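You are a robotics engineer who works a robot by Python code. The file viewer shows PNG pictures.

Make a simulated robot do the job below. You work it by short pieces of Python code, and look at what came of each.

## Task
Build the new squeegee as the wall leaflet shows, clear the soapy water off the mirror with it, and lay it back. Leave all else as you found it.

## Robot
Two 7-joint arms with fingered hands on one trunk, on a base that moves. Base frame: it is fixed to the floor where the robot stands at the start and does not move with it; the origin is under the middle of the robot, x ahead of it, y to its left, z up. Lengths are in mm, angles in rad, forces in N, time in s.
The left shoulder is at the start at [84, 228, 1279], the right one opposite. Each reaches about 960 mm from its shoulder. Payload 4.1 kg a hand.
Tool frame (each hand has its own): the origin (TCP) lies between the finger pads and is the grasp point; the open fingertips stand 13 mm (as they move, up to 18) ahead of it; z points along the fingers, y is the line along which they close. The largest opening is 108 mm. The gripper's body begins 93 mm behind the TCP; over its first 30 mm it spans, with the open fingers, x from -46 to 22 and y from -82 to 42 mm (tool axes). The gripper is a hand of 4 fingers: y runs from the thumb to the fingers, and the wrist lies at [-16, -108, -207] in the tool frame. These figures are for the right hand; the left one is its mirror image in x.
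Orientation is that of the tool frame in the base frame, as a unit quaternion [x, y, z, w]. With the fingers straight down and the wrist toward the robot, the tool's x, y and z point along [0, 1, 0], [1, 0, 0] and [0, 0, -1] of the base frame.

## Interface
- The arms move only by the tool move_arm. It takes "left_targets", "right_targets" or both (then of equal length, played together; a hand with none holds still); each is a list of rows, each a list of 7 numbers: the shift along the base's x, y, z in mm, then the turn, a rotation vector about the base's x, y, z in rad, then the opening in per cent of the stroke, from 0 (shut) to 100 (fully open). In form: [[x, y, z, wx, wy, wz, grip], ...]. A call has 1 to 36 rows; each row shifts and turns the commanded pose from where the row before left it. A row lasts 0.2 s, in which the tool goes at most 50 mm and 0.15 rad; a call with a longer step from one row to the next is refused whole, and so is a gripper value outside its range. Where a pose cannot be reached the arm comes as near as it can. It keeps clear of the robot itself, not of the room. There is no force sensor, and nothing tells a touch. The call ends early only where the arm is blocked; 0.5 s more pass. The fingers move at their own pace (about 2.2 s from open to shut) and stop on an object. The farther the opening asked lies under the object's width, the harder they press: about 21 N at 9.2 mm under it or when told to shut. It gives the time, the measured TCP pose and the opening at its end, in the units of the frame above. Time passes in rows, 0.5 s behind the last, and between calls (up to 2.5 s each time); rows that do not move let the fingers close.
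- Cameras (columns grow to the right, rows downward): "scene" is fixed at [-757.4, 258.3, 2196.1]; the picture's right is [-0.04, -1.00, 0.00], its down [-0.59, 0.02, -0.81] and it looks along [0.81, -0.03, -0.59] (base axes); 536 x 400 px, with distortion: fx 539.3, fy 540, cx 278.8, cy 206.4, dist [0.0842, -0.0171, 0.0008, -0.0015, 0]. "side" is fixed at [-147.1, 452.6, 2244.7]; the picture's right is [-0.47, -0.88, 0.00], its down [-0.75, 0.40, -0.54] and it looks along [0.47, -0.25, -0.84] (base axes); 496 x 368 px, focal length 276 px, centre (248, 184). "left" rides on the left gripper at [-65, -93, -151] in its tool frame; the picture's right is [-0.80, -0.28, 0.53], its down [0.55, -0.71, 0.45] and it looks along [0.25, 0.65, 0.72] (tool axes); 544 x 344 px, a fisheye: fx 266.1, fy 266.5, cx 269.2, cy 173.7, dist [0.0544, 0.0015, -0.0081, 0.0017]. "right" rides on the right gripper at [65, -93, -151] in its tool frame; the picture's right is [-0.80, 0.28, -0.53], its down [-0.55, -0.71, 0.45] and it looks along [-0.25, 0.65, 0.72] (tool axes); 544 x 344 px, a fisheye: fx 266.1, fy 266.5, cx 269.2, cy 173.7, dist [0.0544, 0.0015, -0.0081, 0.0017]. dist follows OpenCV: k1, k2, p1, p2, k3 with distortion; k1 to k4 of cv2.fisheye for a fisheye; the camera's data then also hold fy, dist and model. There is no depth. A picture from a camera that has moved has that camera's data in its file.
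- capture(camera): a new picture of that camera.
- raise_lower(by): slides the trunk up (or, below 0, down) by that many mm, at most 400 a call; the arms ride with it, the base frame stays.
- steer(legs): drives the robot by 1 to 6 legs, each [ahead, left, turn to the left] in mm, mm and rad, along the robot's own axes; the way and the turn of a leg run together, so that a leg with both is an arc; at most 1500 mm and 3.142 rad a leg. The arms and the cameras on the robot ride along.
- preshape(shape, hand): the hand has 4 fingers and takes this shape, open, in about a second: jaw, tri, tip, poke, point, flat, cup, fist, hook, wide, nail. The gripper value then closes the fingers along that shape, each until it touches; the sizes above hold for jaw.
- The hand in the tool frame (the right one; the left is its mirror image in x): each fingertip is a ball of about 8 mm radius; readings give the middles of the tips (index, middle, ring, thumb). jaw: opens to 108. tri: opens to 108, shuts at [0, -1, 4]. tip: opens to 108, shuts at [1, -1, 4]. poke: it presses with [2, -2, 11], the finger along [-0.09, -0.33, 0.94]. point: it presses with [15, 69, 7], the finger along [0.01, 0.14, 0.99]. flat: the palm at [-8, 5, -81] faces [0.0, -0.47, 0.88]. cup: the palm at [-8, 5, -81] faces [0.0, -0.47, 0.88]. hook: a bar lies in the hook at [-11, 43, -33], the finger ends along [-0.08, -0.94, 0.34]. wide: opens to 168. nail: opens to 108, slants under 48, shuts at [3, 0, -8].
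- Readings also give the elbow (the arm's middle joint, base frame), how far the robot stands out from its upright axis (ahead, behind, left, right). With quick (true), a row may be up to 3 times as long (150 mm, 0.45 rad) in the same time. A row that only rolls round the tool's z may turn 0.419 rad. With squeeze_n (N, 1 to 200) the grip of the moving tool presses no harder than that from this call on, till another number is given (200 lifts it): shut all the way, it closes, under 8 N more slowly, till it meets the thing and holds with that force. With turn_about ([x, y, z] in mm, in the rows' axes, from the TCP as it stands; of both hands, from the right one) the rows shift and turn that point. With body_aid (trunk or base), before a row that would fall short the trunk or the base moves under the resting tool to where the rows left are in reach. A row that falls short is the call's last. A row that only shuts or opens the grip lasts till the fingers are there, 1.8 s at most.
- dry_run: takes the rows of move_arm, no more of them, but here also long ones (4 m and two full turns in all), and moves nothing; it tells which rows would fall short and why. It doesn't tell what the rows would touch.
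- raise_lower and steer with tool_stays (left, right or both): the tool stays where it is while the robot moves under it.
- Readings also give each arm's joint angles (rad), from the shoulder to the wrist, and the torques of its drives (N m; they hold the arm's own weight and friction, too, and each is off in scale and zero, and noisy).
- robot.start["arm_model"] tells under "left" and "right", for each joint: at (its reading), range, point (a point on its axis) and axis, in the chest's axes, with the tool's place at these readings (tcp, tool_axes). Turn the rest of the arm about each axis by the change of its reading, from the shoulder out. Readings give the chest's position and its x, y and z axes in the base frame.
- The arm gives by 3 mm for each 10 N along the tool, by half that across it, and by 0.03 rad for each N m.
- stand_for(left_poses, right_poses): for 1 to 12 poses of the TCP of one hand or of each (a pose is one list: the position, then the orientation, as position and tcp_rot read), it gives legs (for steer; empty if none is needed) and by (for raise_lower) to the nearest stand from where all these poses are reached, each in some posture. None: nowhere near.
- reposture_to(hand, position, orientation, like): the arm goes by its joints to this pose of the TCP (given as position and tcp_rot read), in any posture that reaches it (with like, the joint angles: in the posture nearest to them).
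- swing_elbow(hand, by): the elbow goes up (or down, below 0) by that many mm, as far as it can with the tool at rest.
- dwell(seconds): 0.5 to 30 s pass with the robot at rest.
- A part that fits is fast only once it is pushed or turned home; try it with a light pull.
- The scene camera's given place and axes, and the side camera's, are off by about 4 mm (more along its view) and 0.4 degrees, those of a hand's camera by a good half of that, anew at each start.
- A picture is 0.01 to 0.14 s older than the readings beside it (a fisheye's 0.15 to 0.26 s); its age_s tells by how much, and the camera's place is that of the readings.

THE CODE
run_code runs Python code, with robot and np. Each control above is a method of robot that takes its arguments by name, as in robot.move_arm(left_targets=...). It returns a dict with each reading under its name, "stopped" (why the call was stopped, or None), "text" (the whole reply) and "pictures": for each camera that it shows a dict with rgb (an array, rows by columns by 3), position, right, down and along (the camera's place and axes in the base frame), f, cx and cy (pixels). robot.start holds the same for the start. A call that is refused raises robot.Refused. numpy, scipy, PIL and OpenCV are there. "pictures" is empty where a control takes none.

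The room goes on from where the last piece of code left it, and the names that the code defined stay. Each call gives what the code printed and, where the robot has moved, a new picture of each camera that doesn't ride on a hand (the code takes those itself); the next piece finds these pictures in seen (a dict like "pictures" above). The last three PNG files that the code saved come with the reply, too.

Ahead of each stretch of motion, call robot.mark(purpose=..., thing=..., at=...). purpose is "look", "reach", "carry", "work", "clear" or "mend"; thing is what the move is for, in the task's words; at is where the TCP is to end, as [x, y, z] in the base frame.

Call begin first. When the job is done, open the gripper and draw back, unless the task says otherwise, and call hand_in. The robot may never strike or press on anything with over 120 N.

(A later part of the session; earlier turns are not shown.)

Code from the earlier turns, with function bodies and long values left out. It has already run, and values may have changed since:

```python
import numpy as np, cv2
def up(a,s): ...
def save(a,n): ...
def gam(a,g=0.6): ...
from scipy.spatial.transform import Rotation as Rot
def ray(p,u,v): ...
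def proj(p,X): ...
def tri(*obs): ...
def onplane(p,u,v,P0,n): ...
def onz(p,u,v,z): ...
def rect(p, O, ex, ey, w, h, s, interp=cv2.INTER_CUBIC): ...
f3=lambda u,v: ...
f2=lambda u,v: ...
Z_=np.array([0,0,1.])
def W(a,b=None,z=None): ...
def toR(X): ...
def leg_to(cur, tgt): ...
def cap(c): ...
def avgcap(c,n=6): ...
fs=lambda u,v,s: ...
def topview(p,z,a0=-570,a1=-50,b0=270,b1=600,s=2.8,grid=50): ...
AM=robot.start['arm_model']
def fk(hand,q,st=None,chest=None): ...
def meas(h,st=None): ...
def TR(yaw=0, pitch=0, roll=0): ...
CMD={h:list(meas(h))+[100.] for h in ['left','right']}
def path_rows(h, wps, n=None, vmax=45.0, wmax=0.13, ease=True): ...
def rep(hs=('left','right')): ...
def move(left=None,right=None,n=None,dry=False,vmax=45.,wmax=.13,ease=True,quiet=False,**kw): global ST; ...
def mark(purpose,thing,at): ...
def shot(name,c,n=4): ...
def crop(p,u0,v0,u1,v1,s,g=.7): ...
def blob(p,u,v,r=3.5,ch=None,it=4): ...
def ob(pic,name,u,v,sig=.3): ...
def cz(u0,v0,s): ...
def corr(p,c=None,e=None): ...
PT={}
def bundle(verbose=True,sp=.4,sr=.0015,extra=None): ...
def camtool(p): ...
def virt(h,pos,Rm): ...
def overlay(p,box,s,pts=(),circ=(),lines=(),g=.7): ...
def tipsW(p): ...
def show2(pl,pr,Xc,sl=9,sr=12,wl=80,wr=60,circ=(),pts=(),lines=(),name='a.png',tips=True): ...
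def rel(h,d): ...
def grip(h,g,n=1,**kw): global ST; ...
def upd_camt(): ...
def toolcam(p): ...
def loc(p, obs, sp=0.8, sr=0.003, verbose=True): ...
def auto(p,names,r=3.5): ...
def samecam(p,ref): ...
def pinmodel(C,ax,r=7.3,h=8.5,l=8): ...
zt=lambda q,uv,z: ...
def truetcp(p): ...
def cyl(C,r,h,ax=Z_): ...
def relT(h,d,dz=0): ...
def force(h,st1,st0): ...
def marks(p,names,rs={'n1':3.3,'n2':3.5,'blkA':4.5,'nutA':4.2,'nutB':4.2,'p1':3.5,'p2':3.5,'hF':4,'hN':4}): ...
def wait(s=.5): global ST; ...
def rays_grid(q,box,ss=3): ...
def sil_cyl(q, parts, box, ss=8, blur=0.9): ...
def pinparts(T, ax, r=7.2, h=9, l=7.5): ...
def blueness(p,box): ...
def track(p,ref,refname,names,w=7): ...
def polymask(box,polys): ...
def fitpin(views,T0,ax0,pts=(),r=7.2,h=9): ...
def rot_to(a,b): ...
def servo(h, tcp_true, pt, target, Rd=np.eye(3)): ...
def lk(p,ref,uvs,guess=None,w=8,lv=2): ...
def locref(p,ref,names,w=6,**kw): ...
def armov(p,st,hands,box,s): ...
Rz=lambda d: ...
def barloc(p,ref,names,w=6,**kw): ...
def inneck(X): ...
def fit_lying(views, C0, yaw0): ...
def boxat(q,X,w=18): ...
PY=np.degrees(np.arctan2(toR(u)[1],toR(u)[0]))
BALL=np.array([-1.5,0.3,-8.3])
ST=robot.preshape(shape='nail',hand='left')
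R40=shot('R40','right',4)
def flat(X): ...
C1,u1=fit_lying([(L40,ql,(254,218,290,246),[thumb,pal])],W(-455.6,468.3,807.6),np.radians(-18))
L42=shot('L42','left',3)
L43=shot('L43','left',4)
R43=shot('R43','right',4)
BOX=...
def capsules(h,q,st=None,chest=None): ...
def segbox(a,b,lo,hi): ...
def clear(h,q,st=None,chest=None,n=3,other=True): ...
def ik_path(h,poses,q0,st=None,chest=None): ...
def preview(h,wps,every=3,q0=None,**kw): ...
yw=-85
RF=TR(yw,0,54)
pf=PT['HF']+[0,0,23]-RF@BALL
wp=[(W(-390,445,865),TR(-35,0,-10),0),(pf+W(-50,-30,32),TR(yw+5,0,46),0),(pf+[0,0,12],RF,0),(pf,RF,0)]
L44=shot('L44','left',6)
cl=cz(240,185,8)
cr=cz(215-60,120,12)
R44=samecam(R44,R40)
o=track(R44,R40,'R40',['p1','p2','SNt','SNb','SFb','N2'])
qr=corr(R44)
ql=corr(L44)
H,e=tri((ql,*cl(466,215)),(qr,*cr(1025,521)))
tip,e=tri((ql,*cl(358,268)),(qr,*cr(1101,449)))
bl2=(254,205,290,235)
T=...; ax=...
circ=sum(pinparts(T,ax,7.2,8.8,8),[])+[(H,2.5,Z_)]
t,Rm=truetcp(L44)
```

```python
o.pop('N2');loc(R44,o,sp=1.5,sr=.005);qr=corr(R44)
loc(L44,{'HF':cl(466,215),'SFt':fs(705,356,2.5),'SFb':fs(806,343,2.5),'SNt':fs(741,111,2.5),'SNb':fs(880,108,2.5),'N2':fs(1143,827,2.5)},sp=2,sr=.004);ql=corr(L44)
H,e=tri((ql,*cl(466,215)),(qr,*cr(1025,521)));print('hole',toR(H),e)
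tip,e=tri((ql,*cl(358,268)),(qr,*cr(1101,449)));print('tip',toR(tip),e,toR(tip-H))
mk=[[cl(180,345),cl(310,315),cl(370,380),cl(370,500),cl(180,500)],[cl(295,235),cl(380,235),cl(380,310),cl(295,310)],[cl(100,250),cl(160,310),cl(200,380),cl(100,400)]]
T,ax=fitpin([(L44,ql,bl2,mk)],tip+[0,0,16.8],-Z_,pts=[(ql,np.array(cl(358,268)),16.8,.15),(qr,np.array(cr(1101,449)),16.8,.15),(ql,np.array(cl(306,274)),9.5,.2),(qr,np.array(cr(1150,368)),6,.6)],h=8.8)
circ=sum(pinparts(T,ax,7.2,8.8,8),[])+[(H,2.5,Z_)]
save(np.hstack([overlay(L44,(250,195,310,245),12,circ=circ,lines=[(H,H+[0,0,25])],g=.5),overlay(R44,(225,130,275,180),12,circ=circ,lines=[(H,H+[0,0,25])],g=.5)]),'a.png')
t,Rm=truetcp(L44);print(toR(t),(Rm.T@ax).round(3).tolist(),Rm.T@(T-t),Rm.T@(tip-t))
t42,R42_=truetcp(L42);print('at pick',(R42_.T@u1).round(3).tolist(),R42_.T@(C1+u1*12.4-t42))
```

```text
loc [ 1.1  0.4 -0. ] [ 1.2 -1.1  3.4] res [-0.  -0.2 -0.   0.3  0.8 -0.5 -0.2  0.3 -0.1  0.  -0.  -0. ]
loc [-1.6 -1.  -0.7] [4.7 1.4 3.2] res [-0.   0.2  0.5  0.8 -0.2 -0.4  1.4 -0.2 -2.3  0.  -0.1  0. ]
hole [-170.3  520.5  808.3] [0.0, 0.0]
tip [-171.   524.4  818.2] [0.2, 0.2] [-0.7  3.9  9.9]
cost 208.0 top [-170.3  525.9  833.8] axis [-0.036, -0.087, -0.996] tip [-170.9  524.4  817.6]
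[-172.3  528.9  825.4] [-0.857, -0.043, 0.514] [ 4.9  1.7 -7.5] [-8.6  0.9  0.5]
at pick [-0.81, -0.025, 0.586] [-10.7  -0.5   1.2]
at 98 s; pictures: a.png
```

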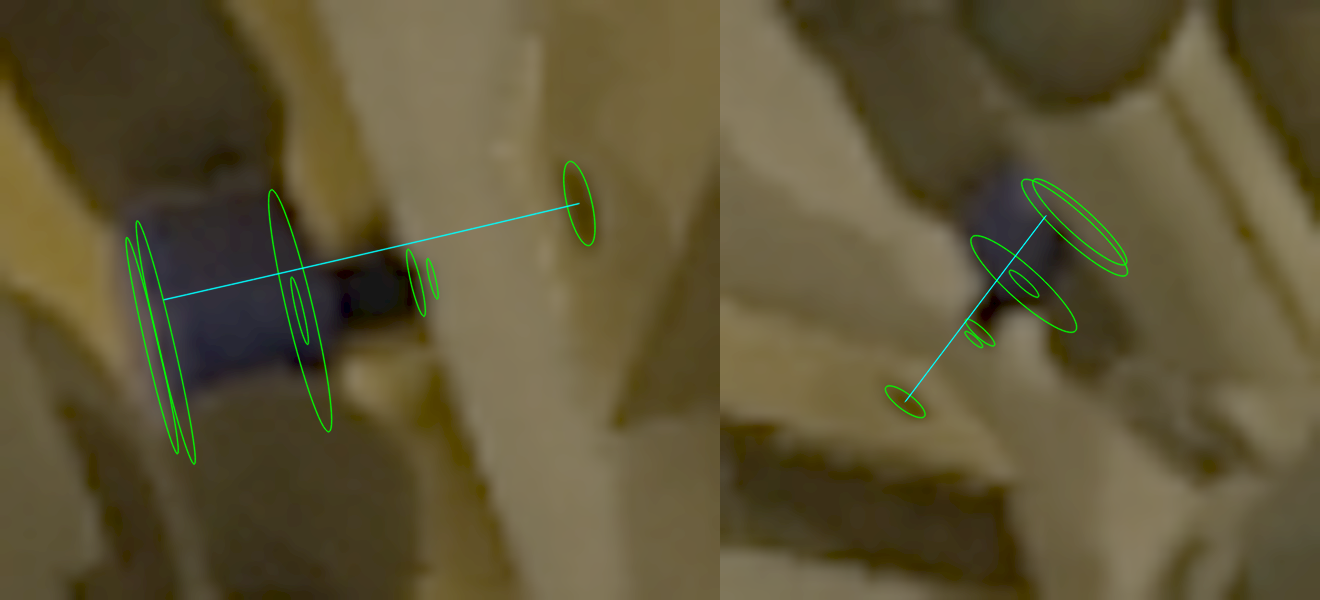

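```python
axm=(ax-Z_)/np.linalg.norm(ax-Z_)
p_,R_=servo('left',t,tip,H+[0,0,2.5],rot_to(axm,-Z_))
move([(p_+[0,0,3],R_,0),(p_,R_,0)],n=3);wait(.5)
L45=shot('L45','left',6);R45=shot('R45','right',6);R45=samecam(R45,R44)
save(np.hstack([crop(L45,250,195,310,245,12,.5),overlay(R45,(225,130,275,180),12,lines=[(H+[0,0,12],H+[0,0,25])],g=.5)]),'a.png')
```

```text
rows 3 clock 99.5
left pos [-169.9  525.2  821.6] err [0.9 1.3 1.2] rot err mrad [-2.9  0.3  3.1] gap 11.6 elbow [-509.9  312.6 1177.2] q [1.415, 0.229, -2.199, 1.36, -0.37, -0.77, 1.307]
   tips [[-1.9, 13.4, -6.6], [9.1, -3.0, -58.5], [26.7, -6.4, -64.9], [-1.1, -13.7, -9.3]] tq [22.28, 4.3, 6.87, -2.09, -0.1, -0.7, 0.12]
at 100 s; pictures: scene, side, a.png
```

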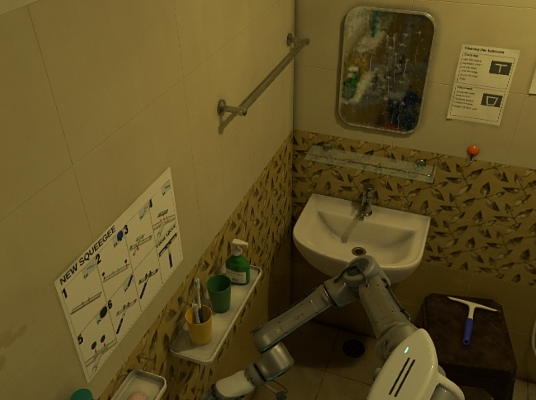

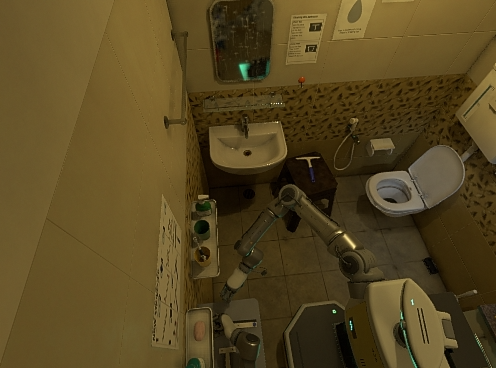

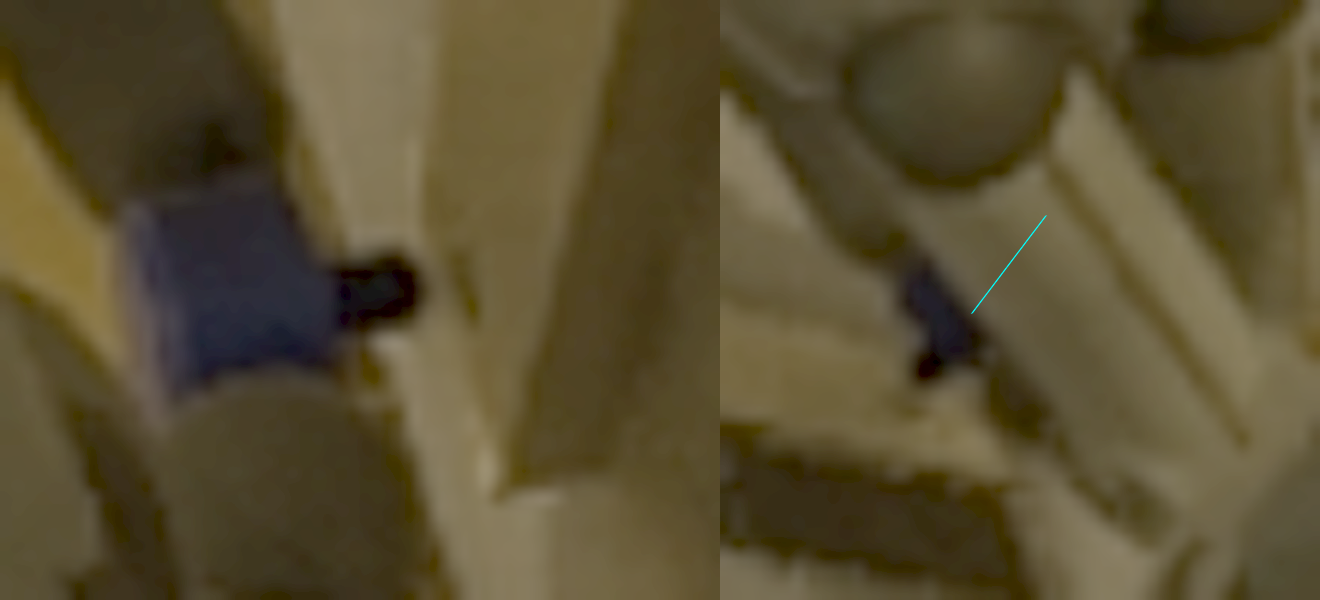

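```python
cl=cz(250,195,12);cr=cz(225-60,130,12)
loc(L45,{'HF':cl(466,288)},sp=1.5,sr=.002);ql=corr(L45)
H2,e=tri((ql,*cl(466,288)),(qr,*cr(906,402)));tip,e2=tri((ql,*cl(424,286)),(qr,*cr(920,380)));d=tip-H2;print(toR(d),e,e2)
mark('work','first blue pin into the bar',CMD['left'][0]-[0,0,8])
p_=CMD['left'][0]-d*[1,1,0]
move([(p_-[0,0,.8],None,0),(p_-[0,0,d[2]+5.5],None,0)],vmax=2,squeeze_n=6);wait(.5)
L46=shot('L46','left',4);R46=shot('R46','right',4)
print('F',force('left',L46['st'],L45['st']))
save(np.hstack([crop(L46,250,195,310,245,12,.5),crop(R46,225,130,275,180,12,.5)]),'a.png')
```

```text
loc [ 0.7 -0.4 -0.2] [-0. -0.  0.] res [ 0. -0.]
[ 0.3 -0.8  2.8] [0.0, 0.0] [0.3, 0.3]
rows 6 clock 101.7
left pos [-169.4  523.   813.7] err [ 1.7 -1.7  1.6] rot err mrad [-2.9  0.3  3.1] gap 13.1 elbow [-520.9  307.7 1159.9] q [1.363, 0.236, -2.149, 1.333, -0.387, -0.752, 1.251]
   tips [[-2.9, 12.9, -8.4], [9.2, -3.2, -62.3], [27.8, -5.2, -69.9], [-1.1, -13.7, -9.3]] tq [20.12, 4.27, 4.99, -0.92, 0.51, -0.03, 0.19]
F [-0.9 -1.4  6.4]
at 102 s; pictures: scene, side, a.png
```

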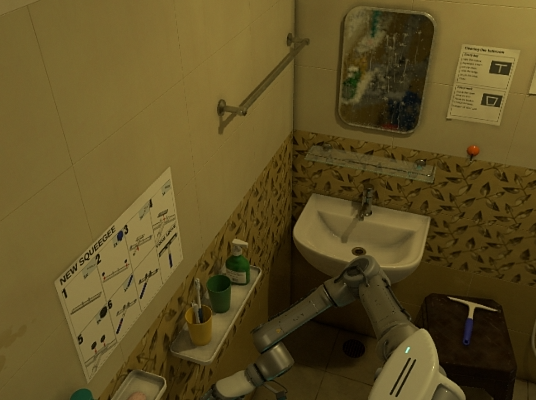

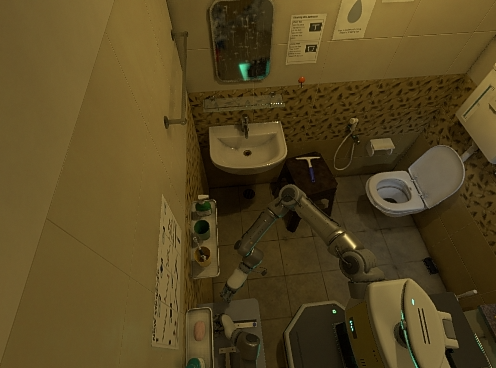

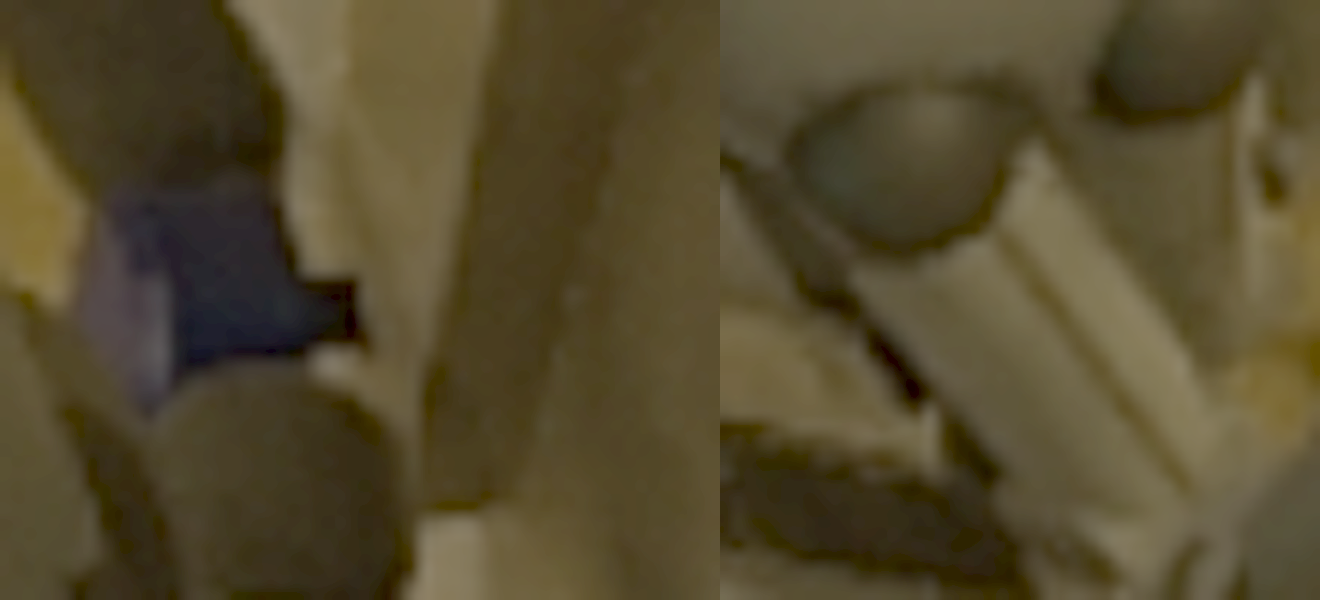

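```python
move([(rel('left',[0,1.5,.8]),None,0)],n=1,quiet=True)
grip('left',21);wait(.5)
L47=shot('L47','left',4)
save(np.hstack([crop(p,250,195,310,245,12,.5) for p in (L46,L47)]),'a.png')
print(ST['left_joint angles'])
Hc=PT['HF'].copy();Rv=TR(-10)
b0=CMD['left'][0]
wp=[(b0+[0,0,26],None,21),(Hc+W(0,-6,42),TR(-45,0,25),0),(Hc+[0,0,26]-Rv@np.array([-2,0,0]),Rv,0)]
o=preview('left',wp,every=2,vmax=20)
```

```text
left pos [-171.7  525.8  811.3] err [-0.7 -0.4 -1.6] rot err mrad [-2.9  0.3  3.1] gap 21.5 elbow [-520.4  305.9 1158.5] q [1.361, 0.237, -2.147, 1.326, -0.393, -0.745, 1.255]
   tips [[-2.2, 19.1, -7.5], [8.6, -4.3, -50.9], [27.4, -6.7, -59.6], [0.2, -18.5, -9.4]] tq [22.22, 4.66, 7.28, -1.49, -0.15, -0.68, 0.14]
[1.361, 0.237, -2.147, 1.326, -0.393, -0.745, 1.255]
0 [1.37, 0.24, -2.14, 1.33, -0.39, -0.74, 1.25] err 0.000 [-519.  309. 1164.] [(30, 'cam', 'table'), (46, 'palm', 'table'), (54, 'wrist', 'table')]
2 [1.42, 0.25, -2.13, 1.41, -0.23, -0.78, 1.23] err 0.000 [-517.  314. 1185.] [(58, 'cam', 'table'), (70, 'palm', 'table'), (78, 'wrist', 'table')]
4 [1.45, 0.23, -2.08, 1.46, 0.03, -0.84, 1.23] err 0.000 [-505.  315. 1195.] [(71, 'flange', 'soapshelf'), (78, 'palm', 'lwall'), (79, 'palm', 'soapshelf')]
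6 [1.48, 0.22, -2.03, 1.47, 0.29, -0.88, 1.25] err 0.000 [-494.  316. 1204.] [(53, 'flange', 'soapshelf'), (62, 'palm', 'soapshelf'), (66, 'palm', 'lwall')]
8 [1.5, 0.2, -1.96, 1.46, 0.53, -0.91, 1.27] err 0.000 [-485.  316. 1212.] [(34, 'flange', 'soapshelf'), (45, 'palm', 'soapshelf'), (52, 'palm', 'lwall')]
10 [1.46, 0.21, -1.89, 1.43, 0.59, -0.96, 1.39] err 0.001 [-491.  315. 1197.] [(26, 'flange', 'soapshelf'), (40, 'palm', 'lwall'), (40, 'wrist', 'soapshelf')]
12 [1.4, 0.22, -1.82, 1.4, 0.63, -0.99, 1.52] err 0.001 [-499.  312. 1180.] [(21, 'flange', 'soapshelf'), (29, 'wrist', 'soapshelf'), (30, 'palm', 'lwall')]
14 [1.36, 0.22, -1.75, 1.38, 0.65, -1.02, 1.65] err 0.001 [-506.  309. 1165.] [(17, 'flange', 'soapshelf'), (19, 'wrist', 'soapshelf'), (23, 'palm', 'lwall')]
15 [1.35, 0.23, -1.74, 1.38, 0.66, -1.03, 1.68] err 0.000 [-508.  308. 1161.] [(17, 'flange', 'soapshelf'), (17, 'wrist', 'soapshelf'), (22, 'palm', 'lwall')]
at 106 s; pictures: scene, side, a.png
```

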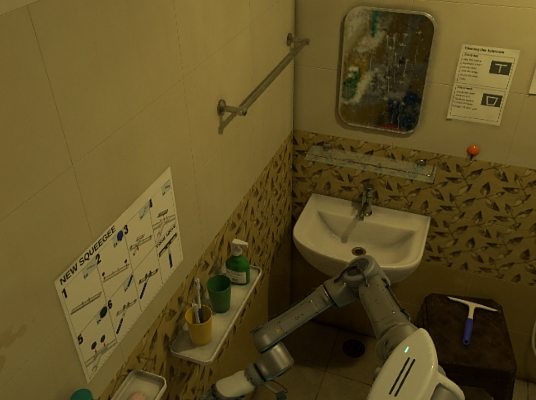

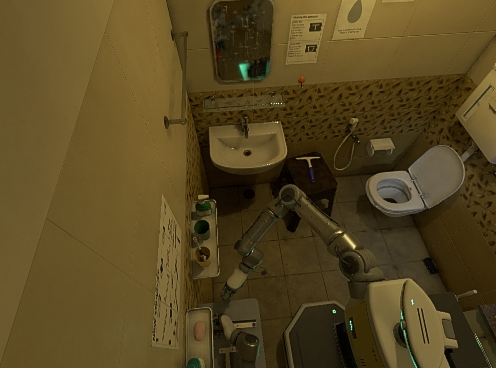

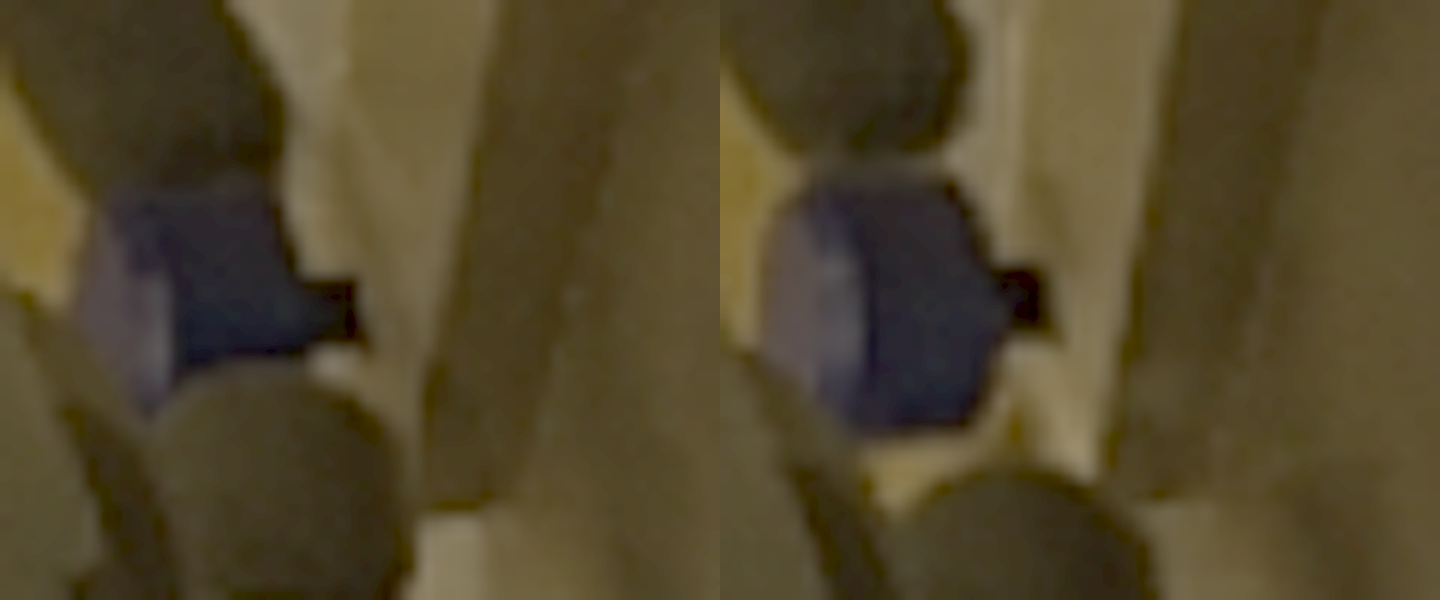

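```python
Rv=TR(-10,-2)
wp=[(b0+[0,0,26],None,21),(Hc+W(0,-6,42),TR(-45,0,25),0),(Hc+[0,0,22]-Rv@np.array([-2,0,0]),Rv,0)]
move(wp,vmax=22,wmax=.14,squeeze_n=15);wait(.5)
print(clear('left',ST['left_joint angles']))
L48=shot('L48','left',4);R48=shot('R48','right',6);R48=samecam(R48,R44)
save(np.hstack([crop(L48,245,195,315,255,10,.5),overlay(R48,(220,125,280,185),10,lines=[(H,H+[0,0,35])],g=.5)]),'a.png')
```

```text
rows 15 clock 109.2
left pos [-173.3  518.9  829.5] err [-1.  -2.1 -0.8] rot err mrad [2.3 2.  1.8] gap 0.2 elbow [-516.   305.9 1154.8] q [1.326, 0.236, -1.744, 1.412, 0.579, -1.049, 1.723]
   tips [[-3.4, 4.6, -8.2], [9.5, -2.5, -62.5], [26.7, -5.9, -70.7], [-3.8, -5.4, -9.3]] tq [23.63, 3.45, 8.42, 0.12, -1.13, -0.05, 0.03]
[(28, 'flange', 'soapshelf'), (29, 'palm', 'lwall'), (30, 'wrist', 'soapshelf')]
at 110 s; pictures: scene, side, a.png
```

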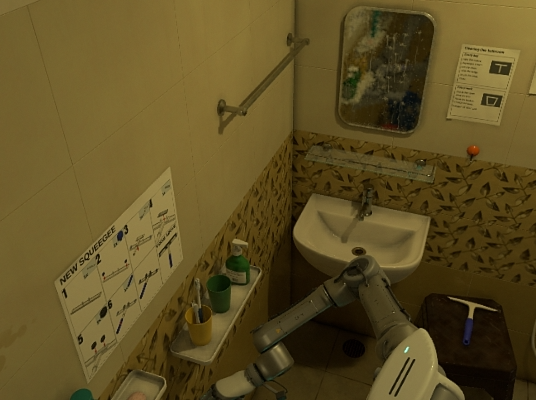

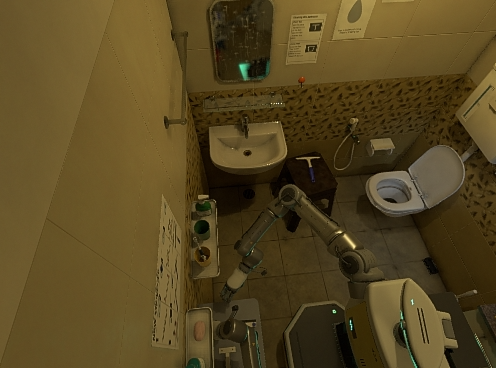

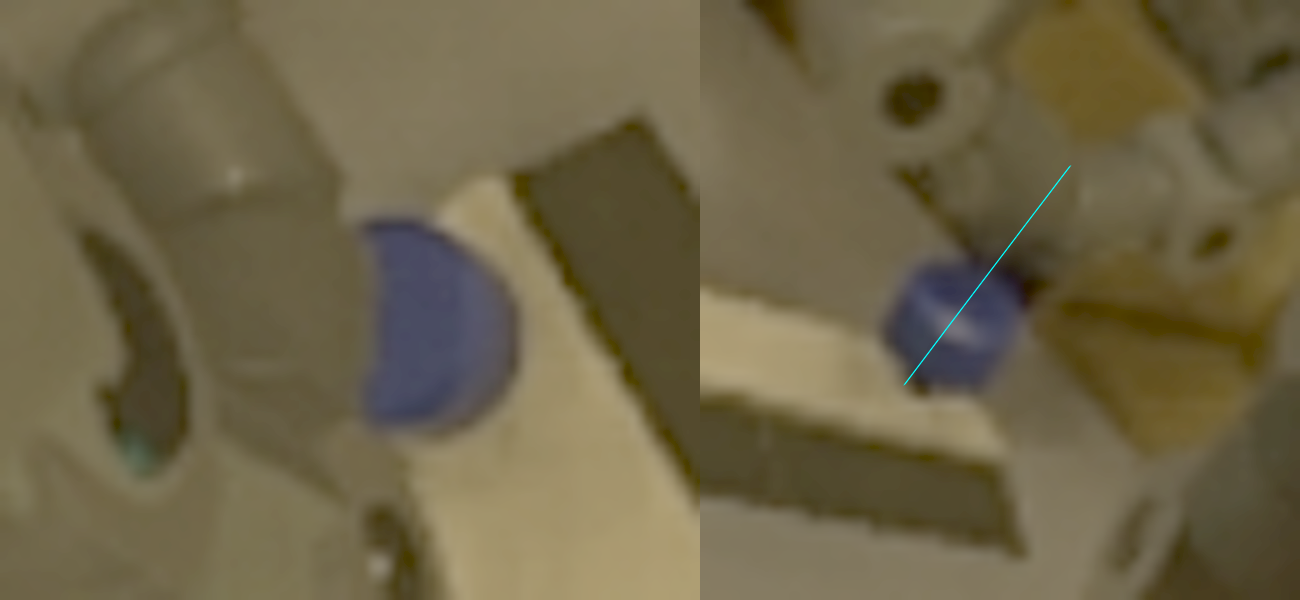

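```python
cl=cz(245,195,10);cr=cz(220-70,125,10)
ql=corr(L48);qr=corr(R48)
bFR,e=tri((ql,*cl(510,172)),(qr,*cr(1004,461)));lip,e2=tri((ql,*cl(640,117)),(qr,*cr(1025,556)));top,e3=tri((ql,*cl(398,322)),(qr,*cr(966,296)))
print(toR(bFR),e,toR(lip),e2,toR(top),e3)
t,Rm=truetcp(L48)
bF=onz(ql,*cl(510,172),808.3);hole=bF+W(-10.5,-10.6,0);print('hole',toR(hole),'top',toR(onz(ql,*cl(398,322),821)),'apex',toR(t+Rm@np.array([-3,0,0])))
```

```text
[-159.2  532.2  807.2] [0.0, 0.0] [-148.9  532.9  800.7] [0.4, 0.4] [-168.8  517.3  823.3] [0.3, 0.3]
hole [-169.5  520.8  808.3] top [-169.6  518.6  821. ] apex [-170.   518.9  829.5]
at 110 s; pictures: none, as the robot has not moved
```

```python
L49=shot('L49','left');R49=shot('R49','right')
save(np.hstack([gam(L49['rgb'],.7),gam(R49['rgb'],.7)]),'b.png')
show2(L49,samecam(R49,R44),W(-170,520,820),tips=False)
```

```text
box left (243, 186, 9)
box right (215, 125, 12)
at 110 s; pictures: b.png, a.png
```

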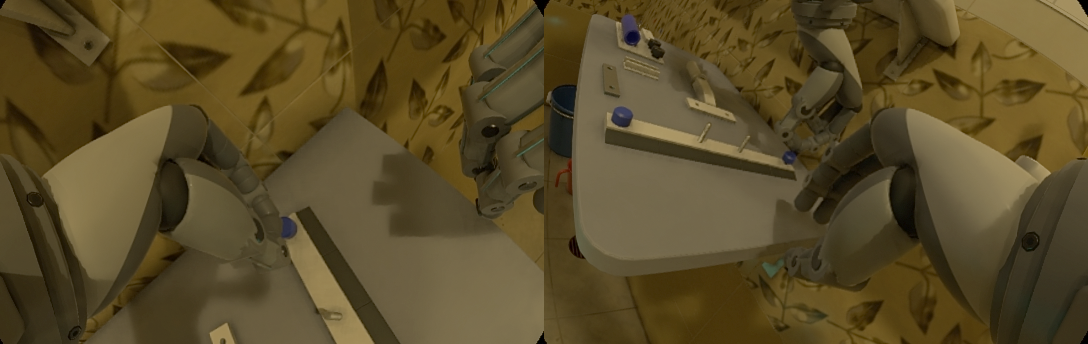

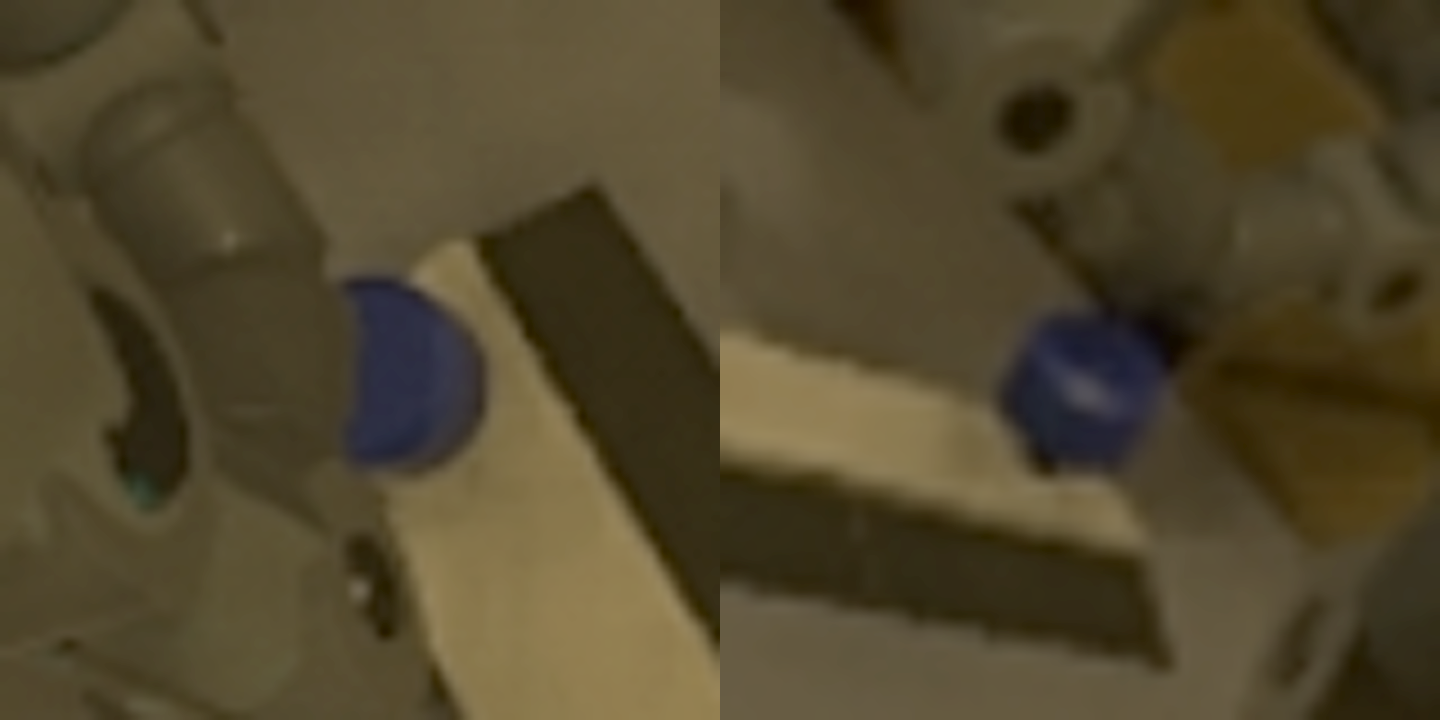

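```python
mark('work','blue pin into the far hole of the bar',rel('left',[0.5,2,-22]))
move(left=[(rel('left',[0.5,2,-4]),),(rel('left',[0.5,2,-13]),)],vmax=3.5)
wait(.5)
L50=shot('L50','left');R50=shot('R50','right')
print(force('left',L50['st'],L49['st']))
show2(L50,samecam(R50,R44),W(-170,520,820),tips=False)
```

```text
rows 6 clock 111.4
left pos [-170.8  524.   822. ] err [1.1 1.  4.7] rot err mrad [ 6.5  0.4 -0.2] gap 0.2 elbow [-506.3  302.3 1146.4] q [1.312, 0.215, -1.745, 1.367, 0.572, -1.028, 1.712]
   tips [[-3.2, 5.2, -8.5], [9.5, -2.5, -62.5], [26.7, -5.9, -70.7], [-3.3, -5.2, -9.7]] tq [17.0, 2.37, 4.44, 0.51, 0.56, 0.45, -0.03]
[-1.1  0.5 11.4]
box left (238, 189, 9)
box right (215, 125, 12)
at 112 s; pictures: scene, side, a.png
```

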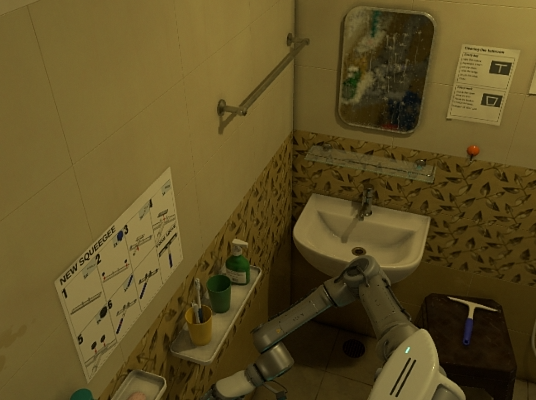

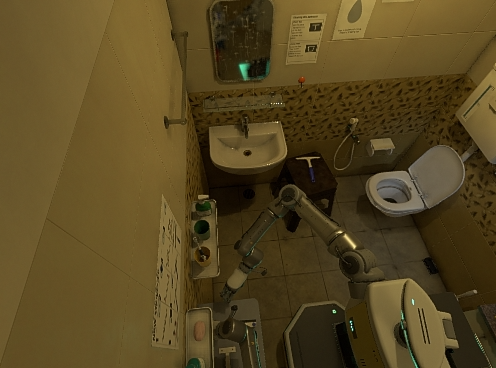

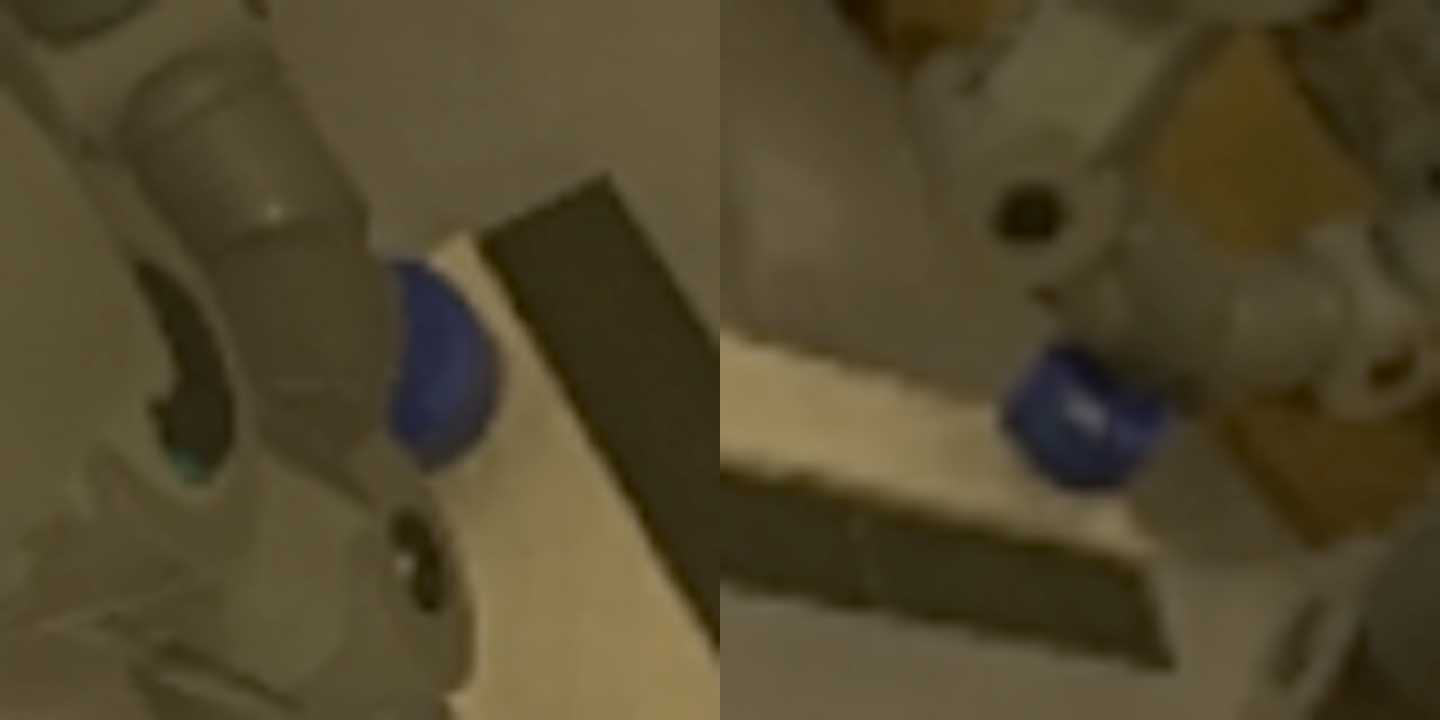

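```python
move(left=[(rel('left',[-0.7,-0.5,-10]),)],vmax=3.5)
wait(.5)
L51=shot('L51','left');R51=shot('R51','right')
print(force('left',L51['st'],L49['st']))
show2(L51,samecam(R51,R44),W(-170,520,820),tips=False)
```

```text
rows 3 clock 113.0
left pos [-172.9  523.6  816.1] err [-0.3  1.2  8.8] rot err mrad [ 8.9 -3.3 -0.2] gap 0.2 elbow [-509.9  302.7 1142.5] q [1.299, 0.213, -1.747, 1.354, 0.557, -1.019, 1.714]
   tips [[-4.3, 4.9, -8.8], [9.5, -2.5, -62.5], [26.7, -5.9, -70.7], [-3.3, -5.2, -9.7]] tq [11.11, -0.91, 1.65, 1.72, 1.64, 0.63, -0.12]
[-2.   3.9 19.1]
box left (237, 185, 9)
box right (215, 125, 12)
at 113 s; pictures: scene, side, a.png
```

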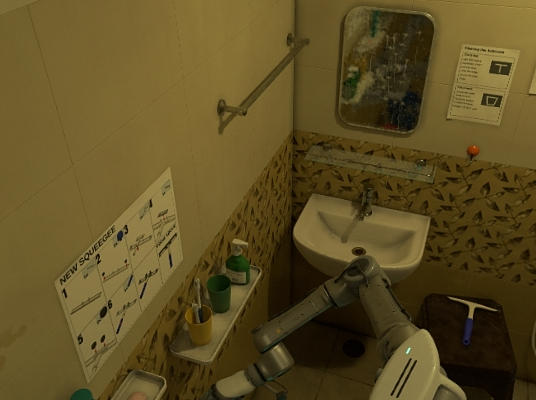

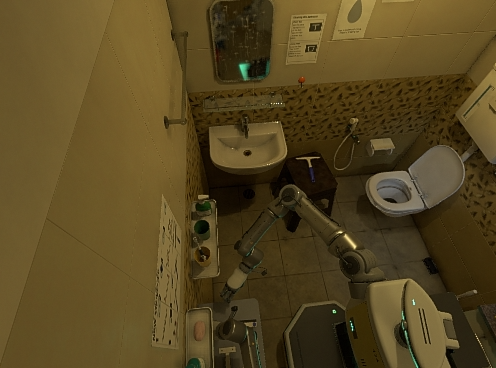

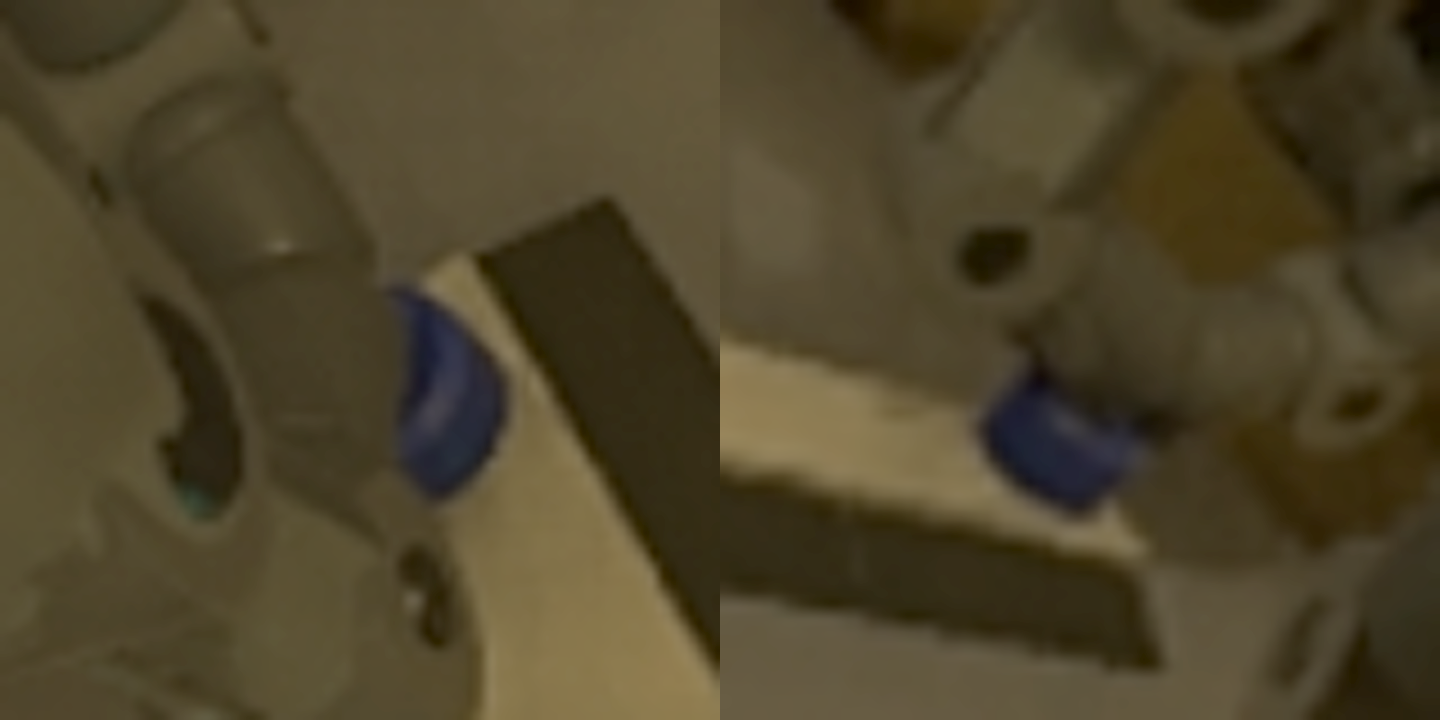

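```python
move(left=[(rel('left',[0,0,-5]),)],vmax=2.6)
wait(.5)
L52=shot('L52','left');R52=shot('R52','right')
print(force('left',L52['st'],L49['st']))
q=samecam(R52,R44)
show2(L52,q,W(-170,520,820),tips=False,circ=[(W(-169.5,520.8,808.3),8,Z_),(W(-169.5,520.8,817),8,Z_)])
```

```text
rows 2 clock 114.4
left pos [-172.1  524.2  814.1] err [ 0.4  1.7 11.8] rot err mrad [ 8.9 -3.4  1.7] gap 1.2 elbow [-508.3  301.8 1140.4] q [1.295, 0.211, -1.745, 1.347, 0.553, -1.014, 1.712]
   tips [[-4.4, 4.6, -10.7], [9.5, -2.5, -62.5], [26.7, -5.9, -70.7], [-3.1, -4.9, -10.5]] tq [7.09, -2.26, -0.73, 2.22, 2.64, 1.1, -0.25]
[-3.4  3.3 26.5]
box left (235, 184, 9)
box right (215, 125, 12)
at 115 s; pictures: scene, side, a.png
```

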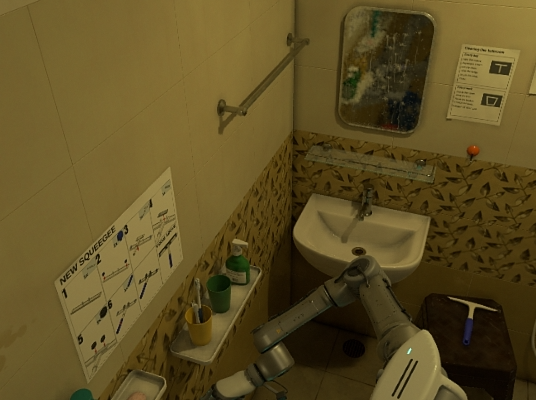

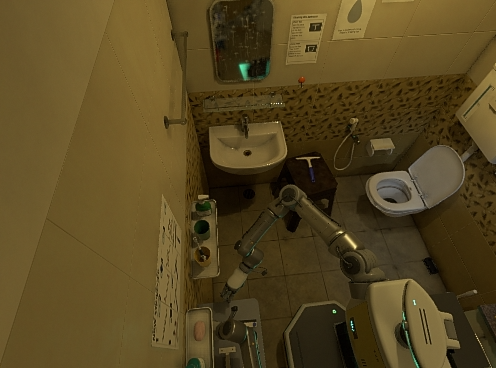

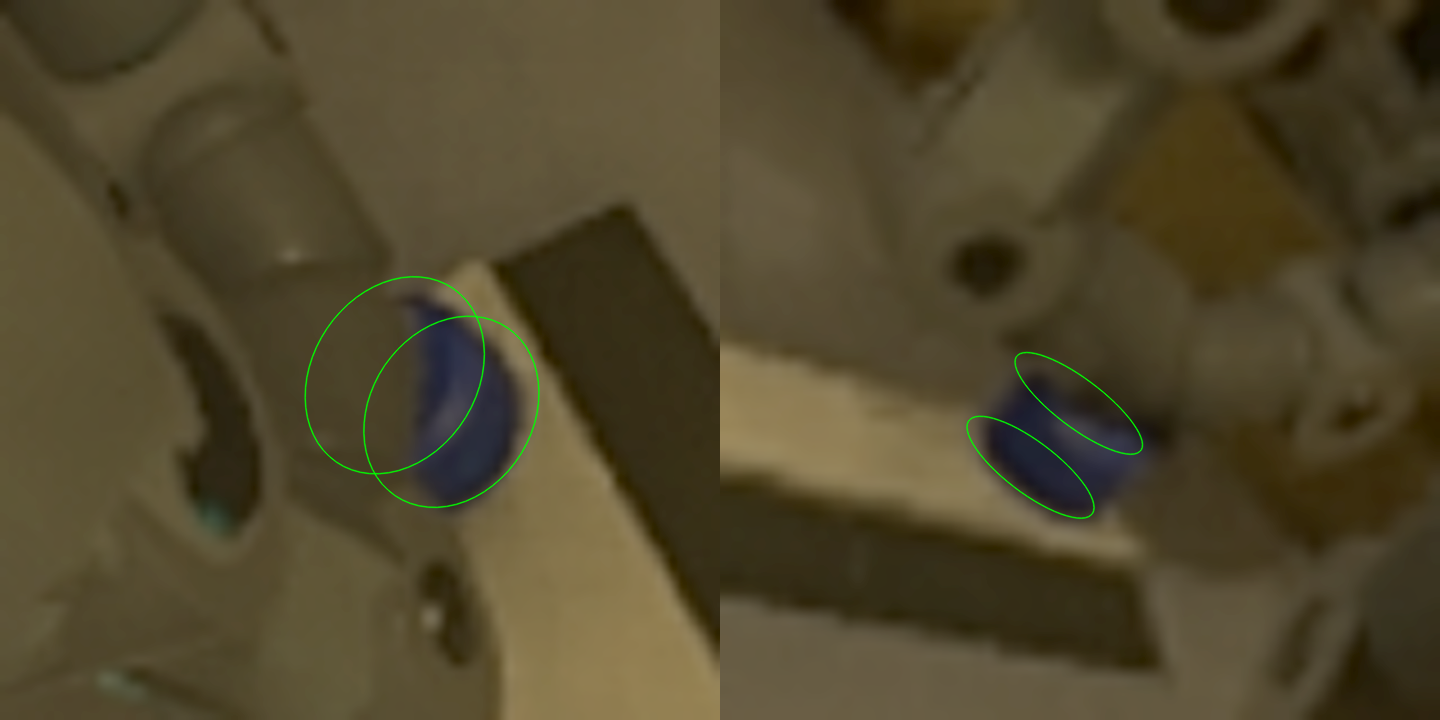

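```python
NC=(PT['N1']+PT['N2'])/2
print(toR(NC),toR(PT['N1']-PT['N2']))
tgt=W(-313.5,455,862)
mark('clear','blue pin in the bar',rel('left',[0,0,22]))
move(left=[(rel('left',[0,0.5,20]),)],vmax=4.5,quiet=True)
mark('reach','neck of the squeegee',W(-313.5,455,816))
move(left=[(rel('left',[-10,-6,30]),),(tgt,TR(0))],vmax=40)
ST=robot.preshape(shape='tip',hand='left');CMD['left'][2]=100
move(left=[(W(-313.5,455,845),TR(0),30)],n=6)
wait(.5)
L53=shot('L53','left');R53=shot('R53','right')
save(np.hstack([gam(L53['rgb'],.7),gam(R53['rgb'],.7)]),'b.png')
```

```text
[-266.9  455.2  805.9] [-0.3 48.  -0. ]
rows 6 clock 118.3
left pos [-313.1  456.1  864.1] err [0.4 1.1 2.1] rot err mrad [0.  0.  0.5] gap 0.1 elbow [-649.5  295.4 1183.8] q [1.283, 0.595, -1.73, 1.927, 0.517, -1.293, 1.913]
   tips [[-3.5, 5.2, -8.4], [9.5, -2.5, -62.5], [26.7, -5.9, -70.7], [-3.2, -4.8, -9.4]] tq [21.65, 4.84, 8.29, 0.93, -1.22, -0.21, 0.02]
rows 6 clock 120.9
left pos [-313.8  454.3  845.2] err [-0.3 -0.7  0.2] rot err mrad [-2.  -0.4  0.5] gap 36.1 elbow [-648.5  288.1 1167.9] q [1.251, 0.579, -1.74, 1.895, 0.485, -1.281, 1.915]
   tips [[-0.3, 22.0, 4.1], [9.8, -4.1, -51.6], [26.5, -7.5, -60.1], [1.4, -25.4, 3.7]] tq [21.42, 4.76, 8.63, 1.48, -1.18, -0.12, 0.08]
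at 121 s; pictures: scene, side, b.png
```

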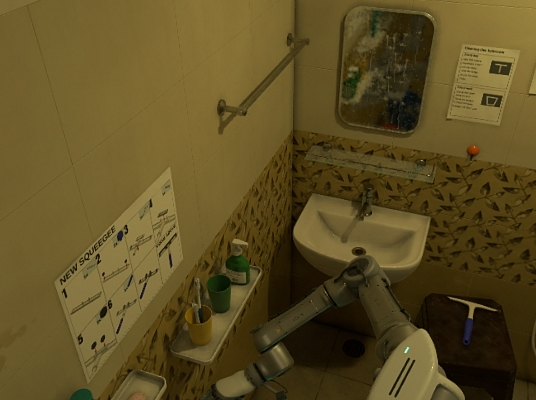

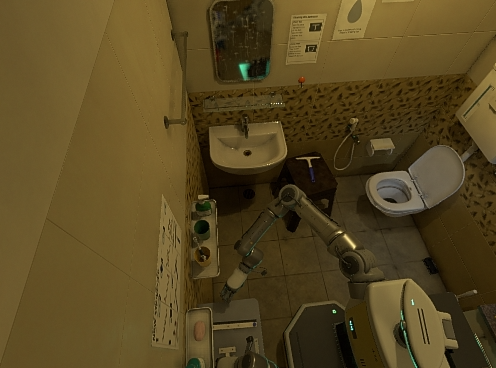

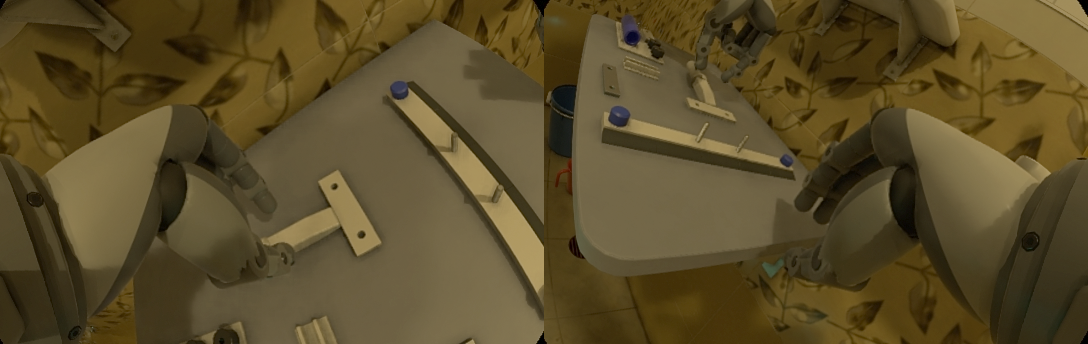

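```python
o=marks(L53,['N1','N2'])
print(o, {k:proj(corr(L53),PT[k]) for k in o})
loc(L53,o)
tp,Rt=truetcp(L53);print('true tcp',toR(tp))
im=overlay(L53,(240,70,544,290),4,pts=[PT[k] for k in('N1','N2','SFt','SFb','SNt','SNb')],lines=[(W(-313.5,455.2,818),W(-280,455.2,815))])
save(im,'a.png')
q=samecam(R53,R44)
im=overlay(q,(40,80,270,190),6,pts=[PT[k] for k in('N1','N2','SFt','SFb','SNt','SNb')])
save(im,'b.png')
```

```text
{'N1': (334.3530606592189, 186.29212445757548), 'N2': (361.48489758129847, 234.58731628283763)} {'N1': array([334.6, 187.4]), 'N2': array([361.6, 235.2])}
loc [-0.2 -0.3 -0.6] [-0.6  0.4  0.2] res [ 0.   0.3 -0.  -0.2]
true tcp [-313.2  454.6  845.1]
at 121 s; pictures: a.png, b.png
```

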